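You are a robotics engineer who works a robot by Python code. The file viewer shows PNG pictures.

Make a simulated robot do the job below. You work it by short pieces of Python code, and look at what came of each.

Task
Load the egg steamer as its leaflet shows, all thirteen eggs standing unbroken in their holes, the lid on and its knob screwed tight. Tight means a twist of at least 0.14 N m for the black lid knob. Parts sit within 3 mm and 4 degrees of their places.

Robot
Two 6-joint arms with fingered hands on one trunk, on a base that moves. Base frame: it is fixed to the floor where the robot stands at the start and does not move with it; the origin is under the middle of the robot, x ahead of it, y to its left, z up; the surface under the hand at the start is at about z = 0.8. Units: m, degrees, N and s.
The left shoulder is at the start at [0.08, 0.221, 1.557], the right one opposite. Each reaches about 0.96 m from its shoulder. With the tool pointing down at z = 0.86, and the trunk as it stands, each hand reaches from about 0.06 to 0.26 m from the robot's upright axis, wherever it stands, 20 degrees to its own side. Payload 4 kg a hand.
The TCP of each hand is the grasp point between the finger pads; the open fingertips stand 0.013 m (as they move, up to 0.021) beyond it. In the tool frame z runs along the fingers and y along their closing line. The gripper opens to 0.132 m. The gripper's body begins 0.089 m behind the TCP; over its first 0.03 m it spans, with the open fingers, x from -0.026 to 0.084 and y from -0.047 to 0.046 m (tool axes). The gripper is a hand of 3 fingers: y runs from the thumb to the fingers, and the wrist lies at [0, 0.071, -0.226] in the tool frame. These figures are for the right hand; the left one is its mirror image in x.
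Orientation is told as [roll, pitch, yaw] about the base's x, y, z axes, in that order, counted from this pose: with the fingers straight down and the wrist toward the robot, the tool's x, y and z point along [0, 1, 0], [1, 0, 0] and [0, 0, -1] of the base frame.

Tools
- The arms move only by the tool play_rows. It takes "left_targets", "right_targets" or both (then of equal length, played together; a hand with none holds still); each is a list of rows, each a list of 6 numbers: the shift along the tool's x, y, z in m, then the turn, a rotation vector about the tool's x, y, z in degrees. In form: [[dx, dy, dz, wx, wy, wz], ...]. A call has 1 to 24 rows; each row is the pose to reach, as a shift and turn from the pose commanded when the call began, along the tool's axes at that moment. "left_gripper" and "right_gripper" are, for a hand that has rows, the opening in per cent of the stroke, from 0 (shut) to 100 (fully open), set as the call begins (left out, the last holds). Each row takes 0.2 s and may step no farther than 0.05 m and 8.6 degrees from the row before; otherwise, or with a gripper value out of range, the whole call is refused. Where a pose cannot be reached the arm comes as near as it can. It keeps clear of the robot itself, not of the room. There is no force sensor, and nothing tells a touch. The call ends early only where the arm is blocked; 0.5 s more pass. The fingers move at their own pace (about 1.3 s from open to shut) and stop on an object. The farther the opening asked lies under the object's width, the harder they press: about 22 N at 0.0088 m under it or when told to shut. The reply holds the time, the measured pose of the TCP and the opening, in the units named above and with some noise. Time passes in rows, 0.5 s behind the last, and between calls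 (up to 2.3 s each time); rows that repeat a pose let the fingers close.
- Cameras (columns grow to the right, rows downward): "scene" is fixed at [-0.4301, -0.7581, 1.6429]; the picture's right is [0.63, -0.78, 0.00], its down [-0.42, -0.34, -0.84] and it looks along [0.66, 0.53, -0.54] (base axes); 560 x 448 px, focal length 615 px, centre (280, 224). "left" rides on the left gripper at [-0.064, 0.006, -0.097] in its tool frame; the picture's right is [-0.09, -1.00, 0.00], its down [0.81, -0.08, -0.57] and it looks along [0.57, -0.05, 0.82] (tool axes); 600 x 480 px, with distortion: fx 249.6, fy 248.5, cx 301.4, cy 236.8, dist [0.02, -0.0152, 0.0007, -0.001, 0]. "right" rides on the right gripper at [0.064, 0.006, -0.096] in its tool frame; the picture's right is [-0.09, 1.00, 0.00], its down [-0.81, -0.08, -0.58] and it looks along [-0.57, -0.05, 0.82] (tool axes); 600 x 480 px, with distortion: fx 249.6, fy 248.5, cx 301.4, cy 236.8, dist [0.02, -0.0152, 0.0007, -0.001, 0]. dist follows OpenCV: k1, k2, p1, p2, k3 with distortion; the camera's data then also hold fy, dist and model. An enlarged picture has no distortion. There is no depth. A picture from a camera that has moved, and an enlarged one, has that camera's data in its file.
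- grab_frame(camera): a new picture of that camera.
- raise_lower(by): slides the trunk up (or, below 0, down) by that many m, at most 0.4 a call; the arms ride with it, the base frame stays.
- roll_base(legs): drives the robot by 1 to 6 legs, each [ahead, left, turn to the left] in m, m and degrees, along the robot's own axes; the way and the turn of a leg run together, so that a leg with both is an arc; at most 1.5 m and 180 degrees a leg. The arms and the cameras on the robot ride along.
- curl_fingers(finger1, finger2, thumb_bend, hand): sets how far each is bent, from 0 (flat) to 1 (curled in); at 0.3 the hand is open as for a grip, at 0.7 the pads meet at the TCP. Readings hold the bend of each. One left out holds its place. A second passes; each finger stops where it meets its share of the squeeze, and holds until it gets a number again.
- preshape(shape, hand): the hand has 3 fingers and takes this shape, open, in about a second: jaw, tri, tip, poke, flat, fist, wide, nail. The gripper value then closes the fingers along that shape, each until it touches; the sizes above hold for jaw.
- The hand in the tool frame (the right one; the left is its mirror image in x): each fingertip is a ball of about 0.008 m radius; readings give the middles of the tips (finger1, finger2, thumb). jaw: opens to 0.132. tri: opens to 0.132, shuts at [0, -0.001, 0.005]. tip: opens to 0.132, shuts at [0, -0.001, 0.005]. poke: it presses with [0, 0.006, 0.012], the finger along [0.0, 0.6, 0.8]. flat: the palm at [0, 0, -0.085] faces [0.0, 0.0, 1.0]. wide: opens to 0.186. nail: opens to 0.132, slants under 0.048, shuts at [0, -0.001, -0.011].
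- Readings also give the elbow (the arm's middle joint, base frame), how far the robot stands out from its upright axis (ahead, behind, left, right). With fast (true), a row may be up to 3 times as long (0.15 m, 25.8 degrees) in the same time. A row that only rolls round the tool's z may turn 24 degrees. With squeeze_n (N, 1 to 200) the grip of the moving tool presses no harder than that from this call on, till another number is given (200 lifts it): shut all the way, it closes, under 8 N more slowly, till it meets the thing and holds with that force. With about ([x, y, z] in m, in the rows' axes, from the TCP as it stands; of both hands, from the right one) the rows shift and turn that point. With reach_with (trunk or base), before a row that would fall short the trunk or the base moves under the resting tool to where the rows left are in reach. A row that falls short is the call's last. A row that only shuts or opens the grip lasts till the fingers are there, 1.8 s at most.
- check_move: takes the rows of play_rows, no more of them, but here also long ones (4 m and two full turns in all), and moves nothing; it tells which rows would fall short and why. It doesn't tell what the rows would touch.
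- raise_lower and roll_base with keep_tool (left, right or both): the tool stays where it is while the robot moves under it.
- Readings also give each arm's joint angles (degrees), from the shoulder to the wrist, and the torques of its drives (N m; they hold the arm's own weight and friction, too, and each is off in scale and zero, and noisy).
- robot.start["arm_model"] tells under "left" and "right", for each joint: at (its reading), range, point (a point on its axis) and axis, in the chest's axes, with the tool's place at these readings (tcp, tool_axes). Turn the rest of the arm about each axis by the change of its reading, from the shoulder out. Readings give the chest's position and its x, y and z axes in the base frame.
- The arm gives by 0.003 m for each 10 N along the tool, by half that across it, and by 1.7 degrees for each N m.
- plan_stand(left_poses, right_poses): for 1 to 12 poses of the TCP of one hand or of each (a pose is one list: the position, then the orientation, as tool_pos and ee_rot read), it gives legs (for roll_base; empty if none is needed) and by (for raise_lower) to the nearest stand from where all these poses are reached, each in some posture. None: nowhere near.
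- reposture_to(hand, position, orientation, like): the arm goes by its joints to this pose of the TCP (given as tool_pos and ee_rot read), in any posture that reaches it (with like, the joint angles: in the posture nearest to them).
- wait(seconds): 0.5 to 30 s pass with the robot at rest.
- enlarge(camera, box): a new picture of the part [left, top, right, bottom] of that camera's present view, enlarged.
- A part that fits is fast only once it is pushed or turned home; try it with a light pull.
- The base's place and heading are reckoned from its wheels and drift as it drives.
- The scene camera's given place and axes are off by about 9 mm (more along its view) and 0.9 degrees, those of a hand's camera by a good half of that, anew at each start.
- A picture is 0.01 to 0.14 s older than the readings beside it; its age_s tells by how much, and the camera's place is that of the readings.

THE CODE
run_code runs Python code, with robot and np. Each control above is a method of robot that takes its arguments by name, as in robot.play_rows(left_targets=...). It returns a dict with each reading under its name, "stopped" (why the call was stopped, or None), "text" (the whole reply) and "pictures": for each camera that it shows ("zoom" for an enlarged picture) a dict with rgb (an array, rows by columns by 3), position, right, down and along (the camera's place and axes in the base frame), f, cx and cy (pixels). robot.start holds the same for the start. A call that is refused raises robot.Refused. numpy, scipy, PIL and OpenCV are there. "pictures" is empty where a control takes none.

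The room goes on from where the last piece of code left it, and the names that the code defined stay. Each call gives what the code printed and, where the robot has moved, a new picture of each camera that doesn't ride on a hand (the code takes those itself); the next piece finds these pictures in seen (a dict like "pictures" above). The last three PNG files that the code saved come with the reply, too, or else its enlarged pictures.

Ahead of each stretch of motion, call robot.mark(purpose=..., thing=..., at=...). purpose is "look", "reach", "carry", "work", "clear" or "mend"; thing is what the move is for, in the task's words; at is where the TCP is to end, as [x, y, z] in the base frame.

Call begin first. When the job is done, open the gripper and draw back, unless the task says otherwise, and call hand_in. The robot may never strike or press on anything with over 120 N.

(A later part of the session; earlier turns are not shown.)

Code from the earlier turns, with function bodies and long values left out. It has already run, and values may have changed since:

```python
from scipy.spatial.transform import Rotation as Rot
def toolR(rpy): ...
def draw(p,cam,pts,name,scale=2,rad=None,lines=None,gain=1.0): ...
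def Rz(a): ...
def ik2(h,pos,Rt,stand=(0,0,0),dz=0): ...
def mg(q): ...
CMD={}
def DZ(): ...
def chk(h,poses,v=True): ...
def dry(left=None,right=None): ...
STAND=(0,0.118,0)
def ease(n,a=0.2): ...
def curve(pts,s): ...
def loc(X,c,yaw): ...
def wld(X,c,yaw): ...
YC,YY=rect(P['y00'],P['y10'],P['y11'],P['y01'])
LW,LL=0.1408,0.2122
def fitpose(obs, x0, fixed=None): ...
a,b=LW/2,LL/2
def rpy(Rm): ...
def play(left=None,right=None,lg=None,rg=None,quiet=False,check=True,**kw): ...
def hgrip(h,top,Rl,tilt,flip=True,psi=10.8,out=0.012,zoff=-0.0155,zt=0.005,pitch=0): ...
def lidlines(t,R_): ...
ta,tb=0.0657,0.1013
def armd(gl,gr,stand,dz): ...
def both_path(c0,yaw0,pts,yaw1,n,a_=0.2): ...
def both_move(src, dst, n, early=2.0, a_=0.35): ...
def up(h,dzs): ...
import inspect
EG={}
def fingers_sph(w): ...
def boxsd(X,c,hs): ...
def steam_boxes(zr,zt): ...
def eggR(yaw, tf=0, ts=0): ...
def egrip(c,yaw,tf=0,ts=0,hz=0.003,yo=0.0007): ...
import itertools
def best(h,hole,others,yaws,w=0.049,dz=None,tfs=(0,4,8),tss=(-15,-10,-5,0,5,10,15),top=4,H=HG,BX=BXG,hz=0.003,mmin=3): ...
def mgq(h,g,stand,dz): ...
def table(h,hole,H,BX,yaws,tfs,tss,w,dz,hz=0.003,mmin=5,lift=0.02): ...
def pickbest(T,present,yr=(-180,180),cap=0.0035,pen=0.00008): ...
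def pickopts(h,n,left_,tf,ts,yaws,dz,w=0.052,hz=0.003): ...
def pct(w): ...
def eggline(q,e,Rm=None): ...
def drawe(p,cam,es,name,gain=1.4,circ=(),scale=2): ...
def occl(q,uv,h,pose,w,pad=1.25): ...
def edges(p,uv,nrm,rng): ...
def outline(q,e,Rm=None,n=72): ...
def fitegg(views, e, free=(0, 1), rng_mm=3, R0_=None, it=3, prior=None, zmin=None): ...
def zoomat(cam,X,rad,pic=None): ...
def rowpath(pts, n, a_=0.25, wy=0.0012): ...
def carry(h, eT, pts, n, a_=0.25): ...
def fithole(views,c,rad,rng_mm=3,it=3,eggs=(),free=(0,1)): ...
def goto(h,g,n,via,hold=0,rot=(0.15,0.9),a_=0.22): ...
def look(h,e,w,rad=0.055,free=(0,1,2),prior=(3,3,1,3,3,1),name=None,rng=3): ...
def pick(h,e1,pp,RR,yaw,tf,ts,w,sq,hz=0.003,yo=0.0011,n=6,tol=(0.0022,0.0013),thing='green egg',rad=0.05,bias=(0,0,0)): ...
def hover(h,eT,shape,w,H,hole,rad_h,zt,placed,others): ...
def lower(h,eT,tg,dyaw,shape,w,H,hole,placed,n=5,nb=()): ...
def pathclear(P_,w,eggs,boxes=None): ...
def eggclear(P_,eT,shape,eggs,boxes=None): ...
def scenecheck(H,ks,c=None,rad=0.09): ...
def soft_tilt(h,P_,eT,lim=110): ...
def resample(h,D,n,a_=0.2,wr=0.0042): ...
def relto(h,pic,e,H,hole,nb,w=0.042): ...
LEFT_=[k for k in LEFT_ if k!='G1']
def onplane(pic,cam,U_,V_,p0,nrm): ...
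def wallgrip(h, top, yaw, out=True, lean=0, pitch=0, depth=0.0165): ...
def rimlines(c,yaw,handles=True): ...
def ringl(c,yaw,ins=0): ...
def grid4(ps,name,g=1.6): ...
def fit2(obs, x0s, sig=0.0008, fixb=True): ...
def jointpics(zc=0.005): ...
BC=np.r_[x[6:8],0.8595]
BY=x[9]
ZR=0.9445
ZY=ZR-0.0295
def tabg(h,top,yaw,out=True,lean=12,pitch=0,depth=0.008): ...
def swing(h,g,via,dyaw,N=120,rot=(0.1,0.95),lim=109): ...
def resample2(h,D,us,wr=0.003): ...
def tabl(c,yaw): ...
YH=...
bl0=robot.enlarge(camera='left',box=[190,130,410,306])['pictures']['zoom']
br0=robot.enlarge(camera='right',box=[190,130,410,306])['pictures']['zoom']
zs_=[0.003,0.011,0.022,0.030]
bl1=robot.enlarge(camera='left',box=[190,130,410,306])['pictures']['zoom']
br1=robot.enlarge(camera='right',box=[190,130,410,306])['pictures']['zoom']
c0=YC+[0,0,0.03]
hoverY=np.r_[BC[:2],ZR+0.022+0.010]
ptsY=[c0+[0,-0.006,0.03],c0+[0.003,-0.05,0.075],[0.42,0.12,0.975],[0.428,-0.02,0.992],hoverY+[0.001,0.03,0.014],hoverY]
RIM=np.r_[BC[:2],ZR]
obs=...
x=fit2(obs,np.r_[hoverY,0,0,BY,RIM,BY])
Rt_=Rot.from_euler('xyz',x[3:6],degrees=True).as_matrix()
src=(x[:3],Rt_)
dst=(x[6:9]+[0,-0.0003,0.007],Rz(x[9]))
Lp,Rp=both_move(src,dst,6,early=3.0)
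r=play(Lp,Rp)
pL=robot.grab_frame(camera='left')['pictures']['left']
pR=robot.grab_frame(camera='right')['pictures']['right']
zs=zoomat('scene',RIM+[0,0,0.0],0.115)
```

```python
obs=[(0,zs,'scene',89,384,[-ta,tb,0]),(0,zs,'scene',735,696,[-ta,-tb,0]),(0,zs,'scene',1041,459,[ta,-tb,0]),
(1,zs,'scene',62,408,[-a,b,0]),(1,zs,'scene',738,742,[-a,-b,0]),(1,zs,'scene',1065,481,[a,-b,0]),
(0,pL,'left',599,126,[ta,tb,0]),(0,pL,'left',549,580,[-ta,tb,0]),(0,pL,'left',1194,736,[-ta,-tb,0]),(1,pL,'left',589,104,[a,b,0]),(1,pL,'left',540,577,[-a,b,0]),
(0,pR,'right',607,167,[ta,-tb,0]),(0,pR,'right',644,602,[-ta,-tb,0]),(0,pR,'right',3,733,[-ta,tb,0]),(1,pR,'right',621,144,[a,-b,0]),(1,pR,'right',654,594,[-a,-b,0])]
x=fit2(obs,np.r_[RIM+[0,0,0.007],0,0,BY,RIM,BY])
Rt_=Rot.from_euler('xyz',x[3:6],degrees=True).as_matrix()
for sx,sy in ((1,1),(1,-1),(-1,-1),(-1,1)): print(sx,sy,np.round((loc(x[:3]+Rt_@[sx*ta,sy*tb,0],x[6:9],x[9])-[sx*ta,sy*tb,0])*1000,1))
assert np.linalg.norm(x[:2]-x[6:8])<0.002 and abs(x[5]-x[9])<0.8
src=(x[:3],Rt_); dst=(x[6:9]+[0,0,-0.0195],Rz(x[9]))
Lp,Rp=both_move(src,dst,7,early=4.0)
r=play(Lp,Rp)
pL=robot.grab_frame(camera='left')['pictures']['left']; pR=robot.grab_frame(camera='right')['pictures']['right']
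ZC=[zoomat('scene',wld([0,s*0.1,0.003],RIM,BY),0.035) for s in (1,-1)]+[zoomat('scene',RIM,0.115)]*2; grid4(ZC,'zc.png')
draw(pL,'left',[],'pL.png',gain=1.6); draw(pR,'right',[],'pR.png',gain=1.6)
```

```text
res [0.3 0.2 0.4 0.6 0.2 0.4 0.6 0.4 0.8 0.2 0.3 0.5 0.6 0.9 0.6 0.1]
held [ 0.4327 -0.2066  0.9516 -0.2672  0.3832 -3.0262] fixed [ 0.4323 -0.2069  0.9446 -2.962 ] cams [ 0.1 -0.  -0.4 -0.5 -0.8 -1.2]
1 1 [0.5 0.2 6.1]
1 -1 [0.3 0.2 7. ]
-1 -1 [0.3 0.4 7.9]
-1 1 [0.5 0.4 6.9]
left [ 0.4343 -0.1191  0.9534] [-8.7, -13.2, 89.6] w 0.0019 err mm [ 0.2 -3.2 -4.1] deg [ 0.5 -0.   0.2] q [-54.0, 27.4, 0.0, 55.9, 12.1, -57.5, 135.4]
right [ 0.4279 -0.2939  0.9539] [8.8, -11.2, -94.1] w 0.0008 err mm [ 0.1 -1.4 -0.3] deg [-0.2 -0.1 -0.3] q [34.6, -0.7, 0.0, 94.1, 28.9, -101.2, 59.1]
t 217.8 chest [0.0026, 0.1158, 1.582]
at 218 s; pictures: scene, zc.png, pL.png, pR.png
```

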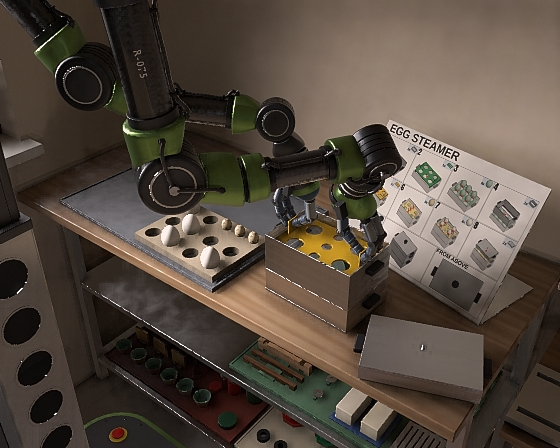

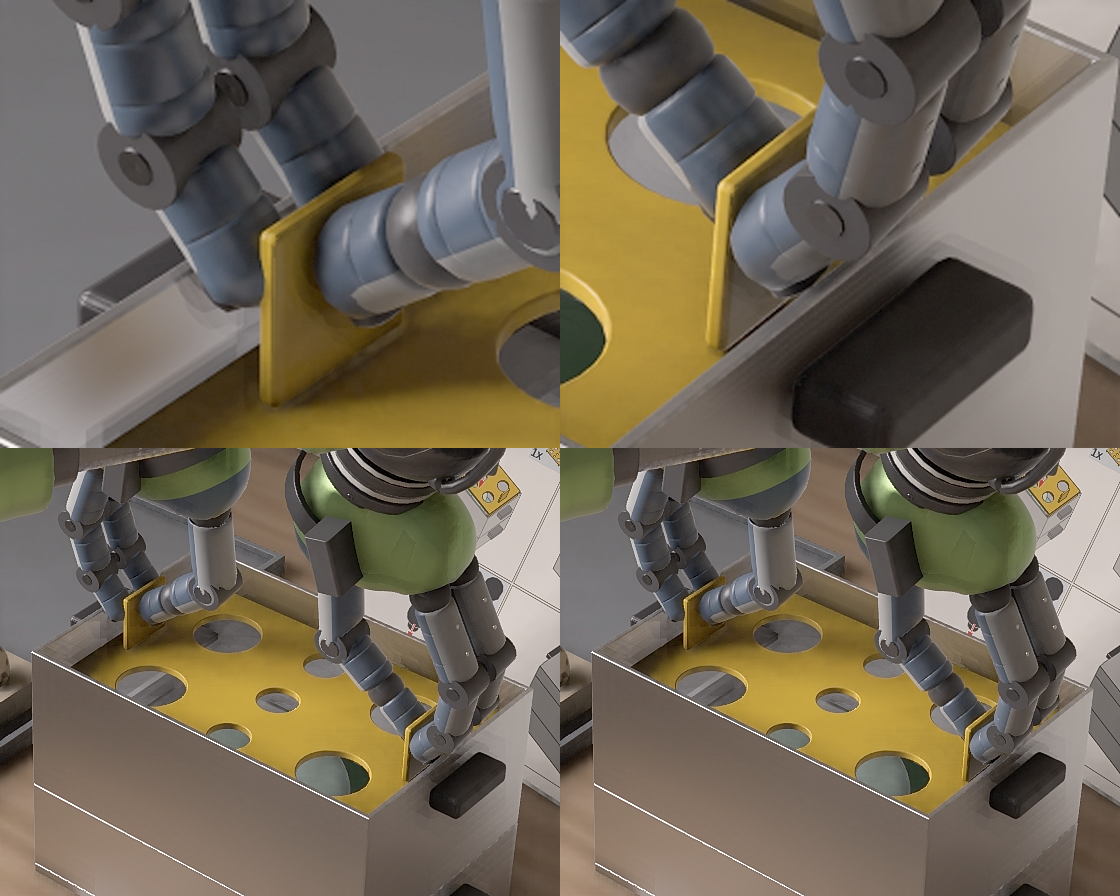

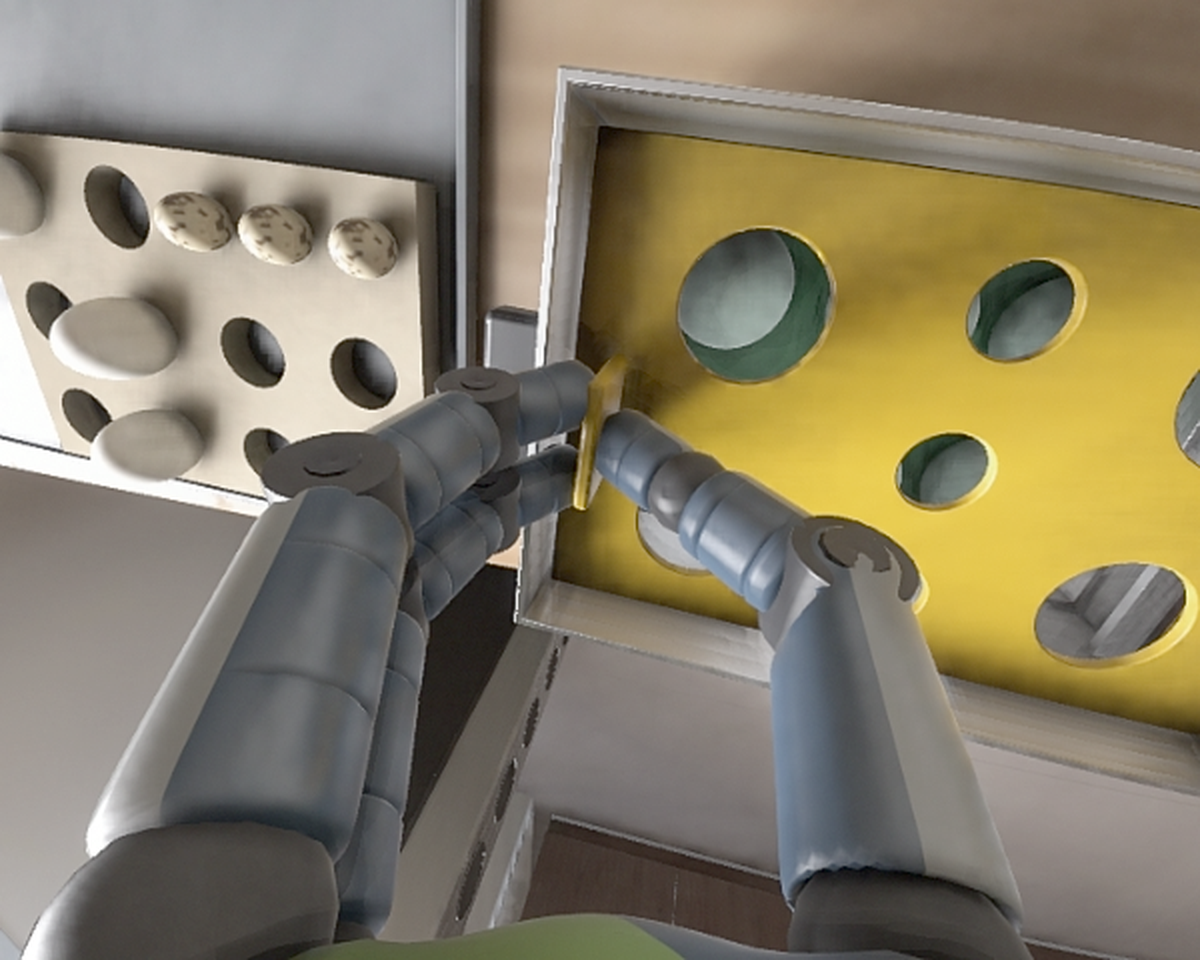

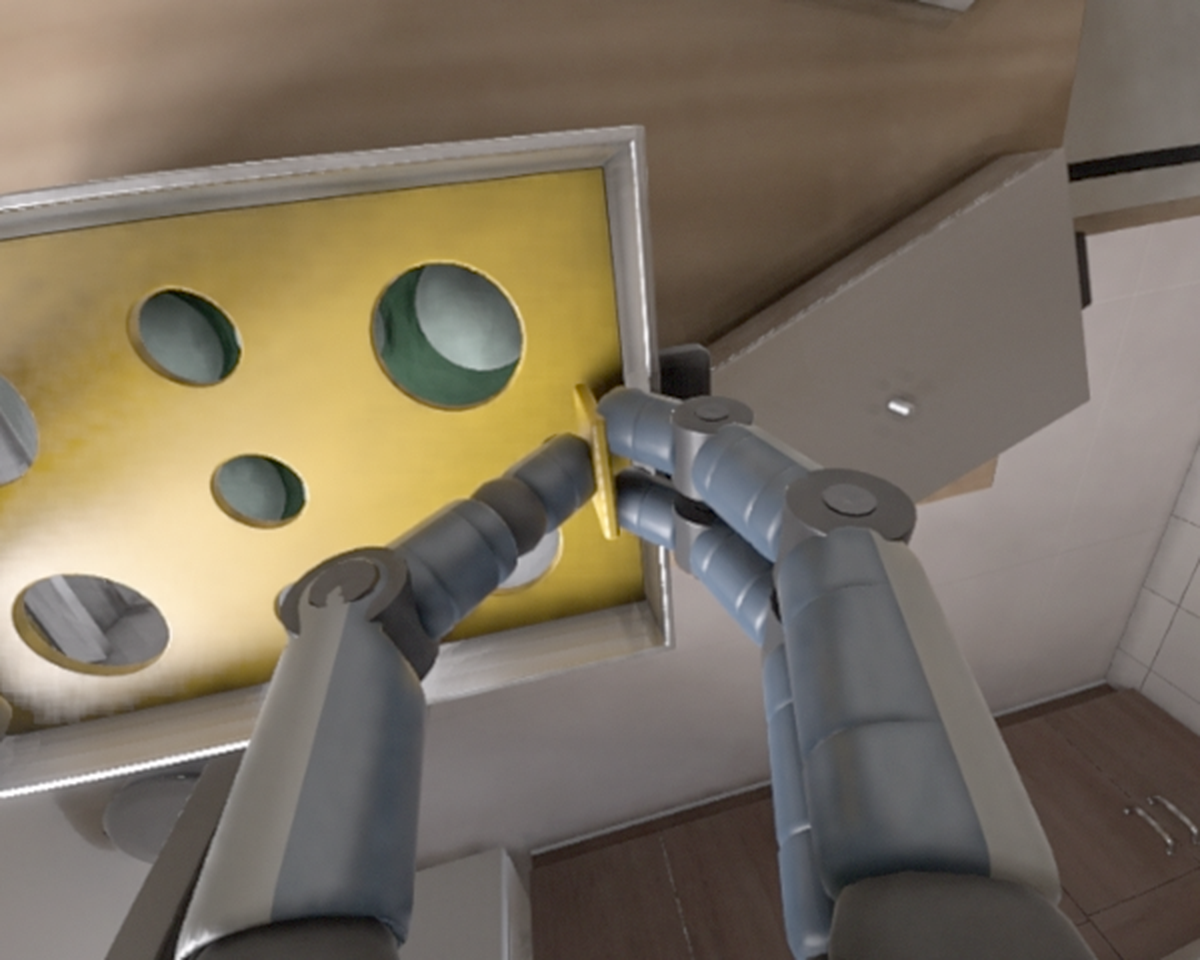

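```python
RIM=x[6:9].copy(); BY=x[9]; BC=np.r_[RIM[:2],0.8595]; ZY=0.915
def steam_boxes(zr,zt,th=0.003):
    B={}
    for s in (-1,1):
        B['side%+d'%s]=(np.array([s*(a-th/2),0,(zr+0.8)/2]),np.array([th/2,b,(zr-0.8)/2]))
        B['end%+d'%s]=(np.array([0,s*(b-th/2),(zr+0.8)/2]),np.array([a,th/2,(zr-0.8)/2]))
        B['tab%+d'%s]=(np.array([0,s*0.0885,zt+0.016]),np.array([0.0155,0.0015,0.016]))
    B['tray']=(np.array([0,0,zt-0.002]),np.array([ta,tb,0.002]))
    return B
BXY=steam_boxes(ZR,ZY)
HY={k:((wld([*YH[k],0],np.r_[BC[:2],ZY+0.0083],BY),0.013,0.0168,0.0149) if k[0]=='q' else (wld([*YH[k],0],np.r_[BC[:2],ZY+0.0135],BY),0.0214,0.0293,0.0246)) for k in YH}
Qs=['qn','qm','qf']
for k in Qs:
    best('right',k,[j for j in Qs if j!=k],range(-135,-70,5),w=0.027,tfs=(0,),tss=(-6,-3,0,3,6),H=HY,BX={n:v for n,v in BXY.items() if n!='tray'},top=2,mmin=8)
for k,yr in (('f+',range(-150,-70,5)),('n+',range(-130,-50,5)),('n-',range(50,130,5)),('f-',range(70,150,5))):
    best('right',k,[j for j in HY if j!=k],yr,w=0.0435,tfs=(0,3,6),tss=(-8,-4,0,4,8),H=HY,BX=BXY,top=3,mmin=8)
for k,yr in (('n-',range(-150,-50,5)),('f-',range(-170,-50,5))):
    best('right',k,Qs,yr,w=0.0435,tfs=(-15,-10,-5,0),tss=(-8,-4,0,4,8),H=HY,BX=BXY,top=2,mmin=5)
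# lid pose from the right camera and the scene
zLs=zoomat('scene',[0.373,-0.467,0.83],0.15); draw(zLs,'scene',[],'zLs.png',gain=1.4)
zLr=zoomat('right',[0.373,-0.467,0.83],0.16,pR); draw(zLr,'right',[],'zLr.png',gain=1.5)
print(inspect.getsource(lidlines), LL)
```

```text
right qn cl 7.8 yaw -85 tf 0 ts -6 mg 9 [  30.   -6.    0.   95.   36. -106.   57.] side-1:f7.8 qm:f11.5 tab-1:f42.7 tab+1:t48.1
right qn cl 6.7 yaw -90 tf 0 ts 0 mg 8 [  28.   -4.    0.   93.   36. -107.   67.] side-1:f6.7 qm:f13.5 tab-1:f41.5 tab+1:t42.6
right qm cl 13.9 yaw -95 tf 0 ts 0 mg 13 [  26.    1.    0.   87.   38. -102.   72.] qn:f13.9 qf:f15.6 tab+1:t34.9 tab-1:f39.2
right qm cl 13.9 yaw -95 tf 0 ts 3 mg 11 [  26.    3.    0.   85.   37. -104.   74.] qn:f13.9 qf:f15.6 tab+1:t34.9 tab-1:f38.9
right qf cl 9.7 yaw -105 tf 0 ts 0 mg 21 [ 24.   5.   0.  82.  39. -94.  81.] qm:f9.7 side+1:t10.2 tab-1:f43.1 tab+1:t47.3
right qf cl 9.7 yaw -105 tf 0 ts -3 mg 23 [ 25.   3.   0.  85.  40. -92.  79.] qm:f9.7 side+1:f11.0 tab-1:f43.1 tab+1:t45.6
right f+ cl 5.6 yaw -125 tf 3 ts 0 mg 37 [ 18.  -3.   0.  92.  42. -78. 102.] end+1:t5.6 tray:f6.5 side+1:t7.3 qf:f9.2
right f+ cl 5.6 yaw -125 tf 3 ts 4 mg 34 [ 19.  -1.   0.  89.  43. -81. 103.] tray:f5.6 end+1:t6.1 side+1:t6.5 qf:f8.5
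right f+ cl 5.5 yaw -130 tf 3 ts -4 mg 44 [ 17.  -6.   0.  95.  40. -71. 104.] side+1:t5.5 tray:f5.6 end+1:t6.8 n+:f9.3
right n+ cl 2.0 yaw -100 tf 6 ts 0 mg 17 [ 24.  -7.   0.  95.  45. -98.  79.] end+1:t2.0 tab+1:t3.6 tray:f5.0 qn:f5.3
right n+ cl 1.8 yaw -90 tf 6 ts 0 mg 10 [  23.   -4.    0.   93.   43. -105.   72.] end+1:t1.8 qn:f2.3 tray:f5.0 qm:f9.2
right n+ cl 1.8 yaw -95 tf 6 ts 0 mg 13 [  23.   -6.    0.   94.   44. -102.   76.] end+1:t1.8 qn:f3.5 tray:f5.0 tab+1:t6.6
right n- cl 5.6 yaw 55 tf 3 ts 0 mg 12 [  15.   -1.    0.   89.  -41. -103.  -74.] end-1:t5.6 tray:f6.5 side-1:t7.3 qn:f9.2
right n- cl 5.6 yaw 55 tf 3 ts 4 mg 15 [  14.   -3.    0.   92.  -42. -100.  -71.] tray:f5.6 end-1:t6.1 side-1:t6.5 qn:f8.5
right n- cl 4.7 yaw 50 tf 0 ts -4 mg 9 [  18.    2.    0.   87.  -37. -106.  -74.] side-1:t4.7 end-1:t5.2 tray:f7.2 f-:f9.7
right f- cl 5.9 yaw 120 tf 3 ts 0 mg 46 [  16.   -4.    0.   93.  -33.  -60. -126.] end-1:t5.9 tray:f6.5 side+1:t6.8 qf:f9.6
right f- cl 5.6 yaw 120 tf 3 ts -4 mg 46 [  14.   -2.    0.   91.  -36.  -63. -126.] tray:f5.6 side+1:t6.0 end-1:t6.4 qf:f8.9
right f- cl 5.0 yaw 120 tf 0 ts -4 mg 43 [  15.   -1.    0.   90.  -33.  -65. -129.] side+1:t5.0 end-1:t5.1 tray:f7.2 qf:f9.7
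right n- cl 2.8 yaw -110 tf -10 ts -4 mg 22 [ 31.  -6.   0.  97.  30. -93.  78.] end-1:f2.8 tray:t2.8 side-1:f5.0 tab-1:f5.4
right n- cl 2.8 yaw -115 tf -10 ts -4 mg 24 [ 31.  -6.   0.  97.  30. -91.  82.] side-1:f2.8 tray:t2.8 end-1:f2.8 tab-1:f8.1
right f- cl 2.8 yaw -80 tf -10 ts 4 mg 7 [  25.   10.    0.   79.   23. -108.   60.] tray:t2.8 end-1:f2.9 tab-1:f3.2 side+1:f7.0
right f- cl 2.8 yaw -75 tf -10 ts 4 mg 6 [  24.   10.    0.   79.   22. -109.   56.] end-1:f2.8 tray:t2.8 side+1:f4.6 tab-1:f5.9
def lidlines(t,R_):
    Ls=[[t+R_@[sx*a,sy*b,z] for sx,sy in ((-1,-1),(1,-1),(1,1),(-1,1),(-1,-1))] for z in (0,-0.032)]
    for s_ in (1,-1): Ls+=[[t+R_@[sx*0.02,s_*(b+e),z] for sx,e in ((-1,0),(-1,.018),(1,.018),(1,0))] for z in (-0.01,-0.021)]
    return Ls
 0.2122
at 218 s; pictures: zLs.png, zLr.png
```

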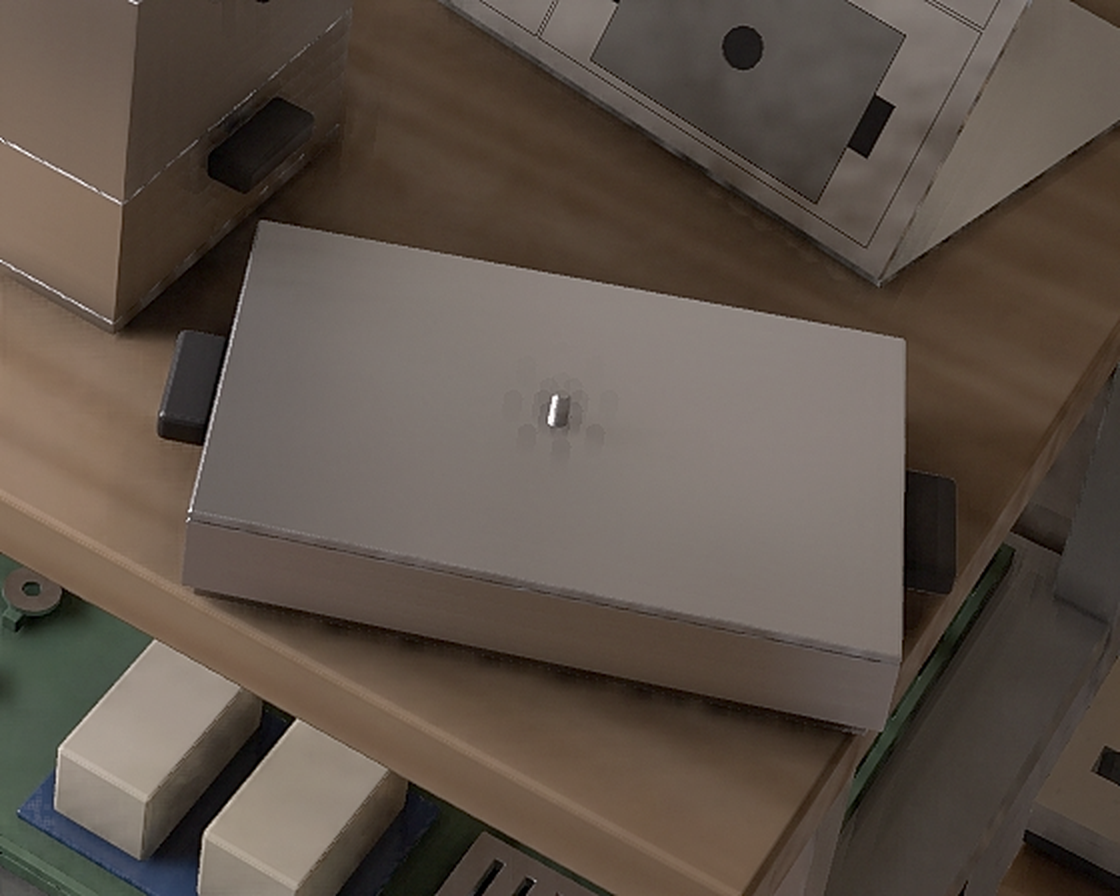

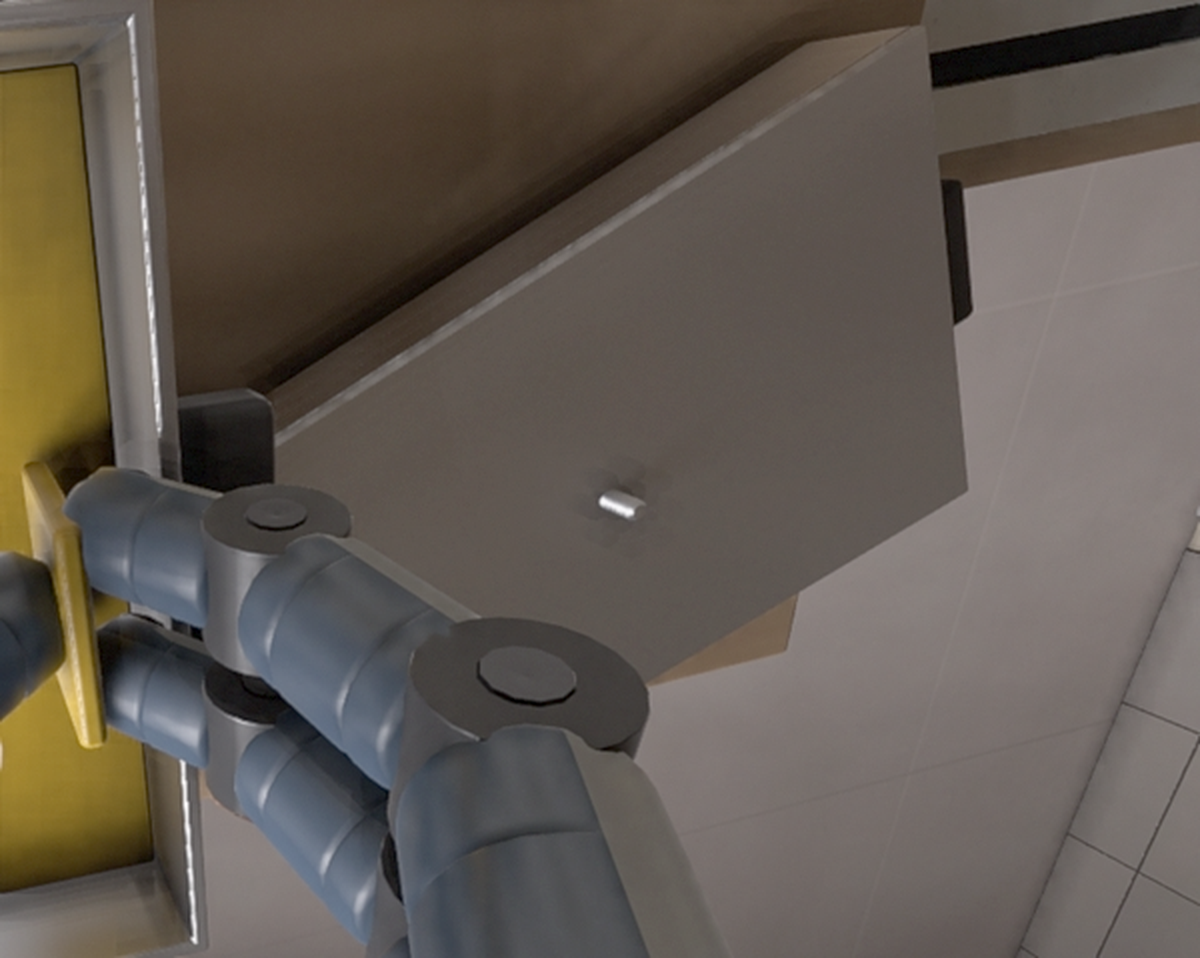

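```python
xl=fitpose([(zLs,'scene',259,220,[a,b,0]),(zLs,'scene',188,512,[-a,b,0]),(zLs,'scene',900,660,[-a,-b,0]),(zLs,'scene',906,339,[a,-b,0]),(zLs,'scene',182,586,[-a,b,-0.032]),(zLs,'scene',886,732,[-a,-b,-0.032]),(zLr,'right',921,26,[a,-b,0]),(zLr,'right',968,489,[-a,-b,0])],[0.373,-0.467,0.839,0,0,22],{3:(0,0.05),4:(0,0.05)})
LC=xl[:3].copy(); LY=xl[5]
def body_sph(h):
    s=1 if h=='right' else -1
    return np.array([[0,0.02,-0.112,0.029],[0,-0.02,-0.112,0.029],[0,0,-0.14,0.046],[0,0,-0.18,0.046],[s*0.068,0.006,-0.105,0.021],[s*0.05,0.006,-0.13,0.015]])
SOL={'steamer':(np.array([0,0,(ZR+0.8)/2]),np.array([a,b,(ZR-0.8)/2]))}
for s_ in (1,-1):
    for zz in (0.8595,ZR): SOL['h%d%.2f'%(s_,zz)]=(np.array([0,s_*(b+0.009),zz-0.0155]),np.array([0.0215,0.009,0.0055]))
def handclear(h,g,w,boxes,c,yaw,detail=False):
    S,tag=fingers_sph(w); Bs=body_sph(h); S=np.r_[S,Bs]; tag=np.r_[tag,['b']*4+['c']*2]; X=g[0]+S[:,:3]@g[1].T; Xl=(X-np.r_[c[:2],0])@Rz(yaw)
    d=np.min([boxsd(Xl,bc,hs) for bc,hs in boxes.values()],0)-S[:,3]
    if detail: return ' '.join('%s%.0f'%(t,d[tag==t].min()*1000) for t in 'ftbc')
    return d.min()
LIDB={'lid':(np.array([0,0,LC[2]-0.016]),np.array([a,b,0.016]))}
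for flip in (True,False):
    for tilt in (0,3,6,10):
        for pitch in (-10,0,10):
            g=hgrip('left',LC,Rz(LY),tilt,flip,11,0.0115,pitch=pitch)
            print('flip' if flip else 'non ',tilt,pitch,'steamer',handclear('left',g,0.054,SOL,BC,BY,True),'| lid',handclear('left',g,0.054,LIDB,LC,LY,True),handclear('left',g,0.033,LIDB,LC,LY,True),np.round(rpy(g[1])))
```

```text
pose [ 0.3726 -0.4652  0.8399  0.005  -0.0064 22.1388] res mm [0.7 1.  0.9 0.6 0.6 1.1 0.3 0.8]
flip 0 -10 steamer f67 t21 b25 c47 | lid f4 t1 b70 c106 f2 t3 b70 c106 [  -2.   10. -169.]
flip 0 0 steamer f58 t16 b10 c29 | lid f4 t1 b73 c106 f2 t2 b73 c106 [   0.    0. -169.]
flip 0 10 steamer f40 t11 b-6 c12 | lid f4 t-0 b68 c104 f2 t1 b68 c104 [   2.  -10. -169.]
flip 3 -10 steamer f67 t18 b22 c49 | lid f4 t2 b71 c107 f2 t4 b71 c107 [   1.   10. -169.]
flip 3 0 steamer f58 t14 b5 c32 | lid f4 t1 b74 c107 f2 t3 b74 c107 [   3.    1. -169.]
flip 3 10 steamer f40 t10 b-11 c14 | lid f5 t0 b69 c105 f3 t2 b69 c105 [   5.   -9. -170.]
flip 6 -10 steamer f67 t15 b19 c51 | lid f4 t3 b71 c108 f2 t4 b71 c108 [   4.   11. -168.]
flip 6 0 steamer f57 t11 b1 c34 | lid f4 t2 b75 c108 f2 t4 b75 c108 [   6.    1. -169.]
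flip 6 10 steamer f40 t5 b-16 c16 | lid f5 t1 b70 c106 f3 t3 b70 c106 [   8.   -9. -170.]
flip 10 -10 steamer f67 t10 b16 c54 | lid f3 t3 b72 c109 f2 t5 b72 c109 [   8.   12. -167.]
flip 10 0 steamer f58 t6 b-3 c37 | lid f4 t2 b76 c110 f2 t4 b76 c110 [  10.    2. -169.]
flip 10 10 steamer f40 t-0 b-19 c19 | lid f5 t1 b71 c107 f3 t3 b71 c107 [  12.   -8. -171.]
non  0 -10 steamer f-3 t78 b22 c78 | lid f4 t-0 b68 c75 f2 t1 b68 c75 [ -2. -10.  33.]
non  0 0 steamer f-8 t67 b5 c62 | lid f4 t1 b73 c74 f2 t2 b73 c74 [ 0.  0. 33.]
non  0 10 steamer f-12 t51 b-6 c45 | lid f4 t1 b70 c69 f2 t3 b70 c69 [ 2. 10. 33.]
non  3 -10 steamer f-4 t78 b20 c73 | lid f5 t0 b69 c78 f3 t2 b69 c78 [-5. -9. 34.]
non  3 0 steamer f-11 t65 b1 c59 | lid f4 t1 b74 c76 f2 t3 b74 c76 [-3.  1. 33.]
non  3 10 steamer f-14 t48 b-11 c42 | lid f4 t2 b71 c72 f2 t4 b71 c72 [-1. 10. 33.]
non  6 -10 steamer f-4 t78 b18 c68 | lid f5 t1 b70 c81 f3 t3 b70 c81 [-8. -9. 34.]
non  6 0 steamer f-13 t63 b-2 c55 | lid f4 t2 b75 c79 f2 t4 b75 c79 [-6.  1. 33.]
non  6 10 steamer f-16 t46 b-17 c39 | lid f4 t3 b71 c74 f2 t4 b71 c74 [-4. 11. 32.]
non  10 -10 steamer f-4 t78 b17 c61 | lid f5 t1 b71 c84 f3 t3 b71 c84 [-12.  -8.  35.]
non  10 0 steamer f-13 t62 b-4 c47 | lid f4 t2 b76 c82 f2 t4 b76 c82 [-10.   2.  33.]
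non  10 10 steamer f-19 t44 b-23 c36 | lid f3 t3 b72 c77 f2 t5 b72 c77 [-8. 12. 31.]
at 218 s; pictures: none, as the robot has not moved
```

```python
LTOP=np.r_[BC[:2],ZR+0.032]
def qof(h,g,stand,dz):
    o=ik2(h,*g,stand,dz); return o[0] if o else None
def lidscore(stand,dz1,dz2,pl,pr,tl,tr,v=False):
    sc=[];ad=[];j2=[]
    for top,yw,dz in ((LC,LY,dz1),(LC+[0,0,0.04],LY,dz1),(LC+[0,0,0.16],LY,dz2),((LC+LTOP)/2*[1,1,0]+[0,0,1.0],(LY+BY)/2,dz2),(LTOP+[0,0,0.02],BY,dz2),(LTOP,BY,dz2)):
        gl=hgrip('left',top,Rz(yw),tl,True,11,0.0115,pitch=pl); gr=hgrip('right',top,Rz(yw),tr,True,11,0.0115,pitch=pr)
        ql=qof('left',gl,stand,dz); qr=qof('right',gr,stand,dz)
        if ql is None or qr is None or ql[6]>0 or qr[6]<0: return None
        sc+=[mg(ql),mg(qr)]; j2+=[ql[1],qr[1]]; ad.append(armd(gl,gr,stand,dz))
        if v: print(np.round(ql),np.round(qr),round(ad[-1],3))
    return min(sc),min(j2),min(ad)
out=[]
for sx,sy,hd in itertools.product((0,-0.06,-0.12,-0.18),(0.118,0.06,0,-0.05),(0,-15,-30)):
    for dz1 in (-0.25,-0.2,-0.15,-0.1):
        for pl,pr in ((-8,-2),(-8,6)):
            o=lidscore((sx,sy,hd),dz1,min(dz1+0.16,0.025),pl,pr,4,6)
            if o and o[0]>5: out.append((min(o[0],25)+min(o[1]+20,10)+min((o[2]-0.15)*200,8),sx,sy,hd,dz1,pl,pr,*np.round(o,2)))
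out.sort(reverse=True)
for o in out[:14]: print(np.round(o,2).tolist())
print('heading 0'); 
for o in [o for o in out if o[3]==0][:10]: print(np.round(o,2).tolist())
```

```text
[25.86, -0.12, 0.0, -15.0, -0.15, -8.0, -2.0, 19.35, 3.89, 0.13]
[25.8, -0.06, 0.0, -15.0, -0.1, -8.0, -2.0, 21.78, -3.23, 0.12]
[24.83, -0.12, -0.05, -15.0, -0.1, -8.0, -2.0, 13.51, -0.36, 0.16]
[23.82, -0.06, 0.0, -30.0, -0.15, -8.0, -2.0, 19.67, -12.58, 0.13]
[22.01, -0.06, 0.0, -15.0, -0.1, -8.0, 6.0, 18.37, -3.23, 0.12]
[21.56, 0.0, 0.0, -15.0, -0.1, -8.0, -2.0, 24.42, -9.6, 0.09]
[20.69, -0.06, 0.0, -15.0, -0.15, -8.0, -2.0, 20.59, -3.21, 0.1]
[20.55, -0.12, -0.05, -15.0, -0.15, -8.0, -2.0, 12.5, -0.34, 0.14]
[20.48, -0.12, 0.0, -30.0, -0.25, -8.0, -2.0, 12.95, -3.57, 0.14]
[19.88, -0.12, -0.05, -30.0, -0.2, -8.0, -2.0, 8.82, -9.1, 0.16]
[19.66, -0.12, 0.0, -15.0, -0.2, -8.0, -2.0, 15.81, 4.17, 0.12]
[19.42, -0.06, -0.05, -15.0, -0.1, -8.0, -2.0, 14.27, -8.02, 0.13]
[19.27, -0.18, 0.0, -15.0, -0.25, -8.0, -2.0, 11.76, 12.86, 0.14]
[19.18, -0.12, 0.06, -15.0, -0.25, -8.0, -2.0, 19.32, 11.18, 0.1]
heading 0
[17.12, -0.06, -0.05, 0.0, -0.1, -8.0, -2.0, 18.53, -6.09, 0.09]
[16.77, -0.12, 0.0, 0.0, -0.2, -8.0, -2.0, 17.82, 5.4, 0.09]
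[16.27, -0.12, -0.05, 0.0, -0.15, -8.0, -2.0, 13.81, 2.78, 0.11]
[15.38, -0.06, -0.05, 0.0, -0.15, -8.0, -2.0, 17.43, -6.1, 0.09]
[15.2, -0.18, 0.0, 0.0, -0.25, -8.0, -2.0, 12.31, 15.27, 0.11]
[14.64, -0.18, -0.05, 0.0, -0.2, -8.0, -2.0, 8.14, 12.16, 0.13]
[14.32, -0.12, 0.0, 0.0, -0.25, -8.0, -2.0, 15.05, 6.86, 0.1]
[13.94, -0.06, 0.0, 0.0, -0.15, -8.0, -2.0, 19.9, -3.55, 0.07]
[13.92, -0.12, -0.05, 0.0, -0.2, -8.0, -2.0, 11.48, 3.22, 0.11]
[13.31, -0.12, -0.05, 0.0, -0.25, -8.0, -2.0, 9.27, 4.74, 0.12]
at 218 s; pictures: none, as the robot has not moved
```

```python
print([l for l in robot.start['text'].split('\n') if 'stands' in l or 'robot x' in l])
def lidscore(stand,dz1,dz2,fl,pl,pr,tl,tr,v=False,L0=None):
    sc=[];ad=[];j2=[]; L0=LC if L0 is None else L0
    for top,yw,dz in ((L0,LY,dz1),(L0+[0,0,0.04],LY,dz1),(L0+[0,0,0.16],LY,dz2),((L0+LTOP)/2*[1,1,0]+[0,0,1.0],(LY+BY)/2,dz2),(LTOP+[0,0,0.02],BY,dz2),(LTOP,BY,dz2)):
        gl=hgrip('left',top,Rz(yw),tl,fl,11,0.0115,pitch=pl); gr=hgrip('right',top,Rz(yw),tr,True,11,0.0115,pitch=pr)
        ql=qof('left',gl,stand,dz); qr=qof('right',gr,stand,dz)
        if ql is None or qr is None or (ql[6]>0)==fl or qr[6]<0: return None
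        sc+=[mg(ql),mg(qr)]; j2+=[ql[1],qr[1]]; ad.append(armd(gl,gr,stand,dz))
        if v: print(np.round(ql),np.round(qr),round(ad[-1],3))
    return min(sc),min(j2),min(ad)
for fl in (True,False):
    out=[]
    for sx,sy,hd in itertools.product((0,-0.05,-0.10,-0.15,-0.2),(0.06,0.02,-0.02,-0.06),(0,-10,-20,-30)):
        for dz1 in (-0.25,-0.2,-0.15,-0.1,-0.06):
          for dz2 in {min(dz1+0.16,0.025),0.025}:
            o=lidscore((sx,sy,hd),dz1,dz2,fl,-3,-2,3,7)
            if o and o[0]>5: out.append((min(o[0],18)+min(o[1]+20,10)+min((o[2]-0.15)*300,12)+hd*0.05,sx,sy,hd,dz1,dz2,*np.round(o,2)))
    out.sort(reverse=True); print('flip',fl)
    for o in out[:8]: print(np.round(o,2).tolist())
    print(' heading 0')
    for o in [o for o in out if o[3]==0][:4]: print(np.round(o,2).tolist())
```

```text
['robot x, y, heading: [0.0005, -0.0021, 0.2]', 'stands out: [0.727, 0.29, 0.293, 0.306]']
flip True
[26.04, -0.1, -0.06, -20.0, -0.1, 0.02, 11.12, -3.93, 0.17]
[25.87, -0.1, -0.02, -20.0, -0.15, 0.02, 17.41, -0.7, 0.15]
[25.43, -0.1, -0.02, -10.0, -0.1, 0.02, 17.78, 5.61, 0.14]
[25.18, -0.15, -0.06, -10.0, -0.1, 0.02, 8.35, 9.16, 0.17]
[25.12, -0.1, -0.02, -20.0, -0.15, 0.01, 16.65, -0.7, 0.15]
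[24.43, -0.1, -0.02, -20.0, -0.2, 0.02, 17.41, -0.7, 0.14]
[24.19, -0.15, -0.06, -20.0, -0.15, 0.01, 6.61, 2.85, 0.18]
[24.18, -0.1, -0.02, -20.0, -0.25, 0.02, 17.02, -0.7, 0.14]
 heading 0
[18.14, -0.15, -0.06, 0.0, -0.25, 0.02, 8.64, 7.09, 0.15]
[16.71, -0.15, -0.06, 0.0, -0.15, 0.02, 8.64, 7.09, 0.14]
[16.64, -0.15, -0.06, 0.0, -0.2, 0.02, 8.64, 7.09, 0.14]
[16.21, -0.15, -0.06, 0.0, -0.15, 0.01, 8.14, 7.09, 0.14]
flip False
 heading 0
at 218 s; pictures: none, as the robot has not moved
```

```python
pickopts('right','Q0',LEFT_,0,0,(-70,-62,-55,-47),0.025,w=0.031); pickopts('right','Q1',[k for k in LEFT_ if k!='Q0'],0,0,(-70,-62,-55,-47),0.025,w=0.031)
GQ=egrip(EG['Q0'][0]+[-0.001,0,0],-55,0,0,0.003,0.0018)
sav=dict(CMD); rise=[0.0005,0.004,0.015,0.030]
UL=up('left',rise); UR=up('right',rise); CMD['left']=UL[-1]; CMD['right']=UR[-1]
DR=swing('right',(GQ[0]+[0,0,0.03],GQ[1]),[UR[-1][0]+[0.002,0.03,0.012],[0.45,-0.10,0.99],[0.462,-0.015,0.945],GQ[0]+[0,-0.002,0.06]],39,rot=(0.45,1.0))
gw=(np.array([0.52,0.42,1.03]),toolR([0,0,-105]))
DL=swing('left',gw,[UL[-1][0]+[0.003,0.04,0.012],[0.48,0.15,1.01]],-194,rot=(0.12,1.0))
v_=np.r_[0.45,0.75,np.ones(13),0.9,0.72,0.52,0.32,0.12]; us=np.cumsum(v_)/v_.sum()
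PR=UR+resample2('right',DR,us); PLf=UL+resample2('left',DL,us); CMD.update(sav)
chk('right',PR); chk('left',PLf); print([round(float(armd(l,r_,STAND,DZ())),2) for l,r_ in zip(PLf,PR)],[round(float(np.linalg.norm(l[0]+l[1]@[-0.07,0,-0.1]-r_[0]-r_[1]@[0,0,-0.1])),2) for l,r_ in zip(PLf,PR)])
print([round(handclear('right',g,0.012,SOL,BC,BY)*1000) for g in PR]); print([np.round(rpy(R__)).tolist() for _,R__ in PLf]); dry(PLf,PR)
```

```text
Q0  [-70 c0 m20 j2 9] [-62 c4 m16 j2 11] [-55 c7 m12 j2 12] [-47 c10 m8 j2 14]
Q1  [-70 c1 m24 j2 11] [-62 c4 m20 j2 13] [-55 c7 m16 j2 14] [-47 c10 m12 j2 16]
right n 24 step [0.025 4.817] margins [14, 13, 12, 9, 9, 9, 11, 13, 15, 17, 20, 21, 21, 20, 20, 19, 18, 18, 17, 18, 18, 19, 19, 20]
left n 24 step [ 0.042 15.722] margins [37, 36, 36, 35, 36, 39, 38, 30, 21, 11, 6, 6, 6, 6, 6, 6, 6, 6, 6, 9, 16, 21, 24, 25]
[0.18, 0.18, 0.18, 0.18, 0.2, 0.22, 0.25, 0.28, 0.31, 0.32, 0.33, 0.34, 0.35, 0.34, 0.34, 0.33, 0.33, 0.32, 0.33, 0.35, 0.38, 0.4, 0.41, 0.42] [0.15, 0.15, 0.15, 0.15, 0.16, 0.18, 0.19, 0.19, 0.19, 0.19, 0.19, 0.2, 0.2, 0.21, 0.23, 0.25, 0.27, 0.29, 0.32, 0.36, 0.39, 0.42, 0.44, 0.45]
[-5, -2, 9, 24, 29, 36, 36, 36, 35, 34, 33, 32, 33, 29, 30, 29, 33, 38, 47, 52, 52, 53, 53, 53]
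[[-9.0, -13.0, 89.0], [-9.0, -13.0, 89.0], [-9.0, -13.0, 89.0], [-9.0, -13.0, 89.0], [-9.0, -13.0, 89.0], [-9.0, -13.0, 89.0], [-8.0, -12.0, 80.0], [-8.0, -11.0, 67.0], [-7.0, -10.0, 54.0], [-6.0, -9.0, 40.0], [-11.0, -12.0, 29.0], [-15.0, -19.0, 20.0], [-14.0, -27.0, 7.0], [-7.0, -33.0, -10.0], [3.0, -33.0, -29.0], [10.0, -28.0, -46.0], [13.0, -20.0, -60.0], [11.0, -11.0, -71.0], [5.0, -4.0, -79.0], [-1.0, -1.0, -86.0], [-0.0, -1.0, -95.0], [-0.0, -0.0, -101.0], [-0.0, -0.0, -104.0], [0.0, 0.0, -105.0]]
every row is in reach
left fingertips at the last pose, as now bent (base frame): [[0.505, 0.414, 1.024], [0.528, 0.408, 1.024], [0.52, 0.426, 1.026]]
right fingertips at the last pose, as now bent (base frame): [[0.477, 0.019, 0.868], [0.457, 0.005, 0.868], [0.458, 0.025, 0.87]]
at 218 s; pictures: scene
```

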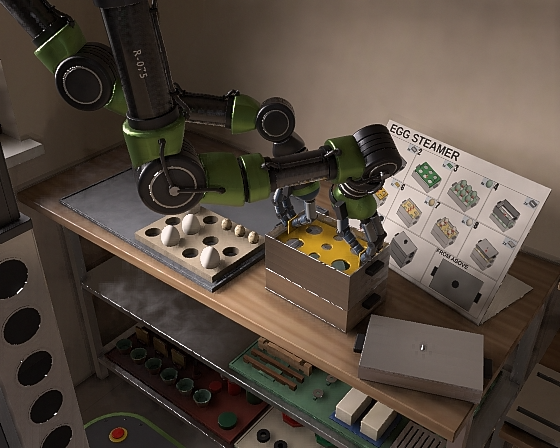

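```python
robot.mark(purpose='clear',thing='yellow tray',at=list(UR[-1][0]))
r=play(UL,UR,lg=6,rg=6)
pL=robot.grab_frame(camera='left')['pictures']['left']; pR=robot.grab_frame(camera='right')['pictures']['right']
LN=tabl(np.r_[BC[:2],ZY],BY)+[ringl(RIM,BY)]
zs=zoomat('scene',RIM+[0,0,-0.02],0.125); draw(zs,'scene',[],'zs.png',gain=1.5,lines=LN)
draw(pL,'left',[],'pL.png',gain=1.6); draw(pR,'right',[],'pR.png',gain=1.6)
```

```text
left [ 0.4348 -0.1185  0.9832] [-8.7, -13.1, 89.6] w 0.0105 err mm [ 0.7 -2.6 -4.3] deg [ 0.4 -0.   0.2] q [-53.9, 26.1, 0.0, 63.0, 11.5, -63.3, 136.6]
right [ 0.4282 -0.2921  0.9832] [8.8, -11.3, -94.1] w 0.0099 err mm [ 0.4  0.4 -1. ] deg [-0.3 -0.1 -0.3] q [34.3, -1.2, 0.0, 99.4, 29.5, -105.3, 61.8]
t 220.6 chest [0.0024, 0.1161, 1.582]
at 221 s; pictures: scene, zs.png, pL.png, pR.png
```

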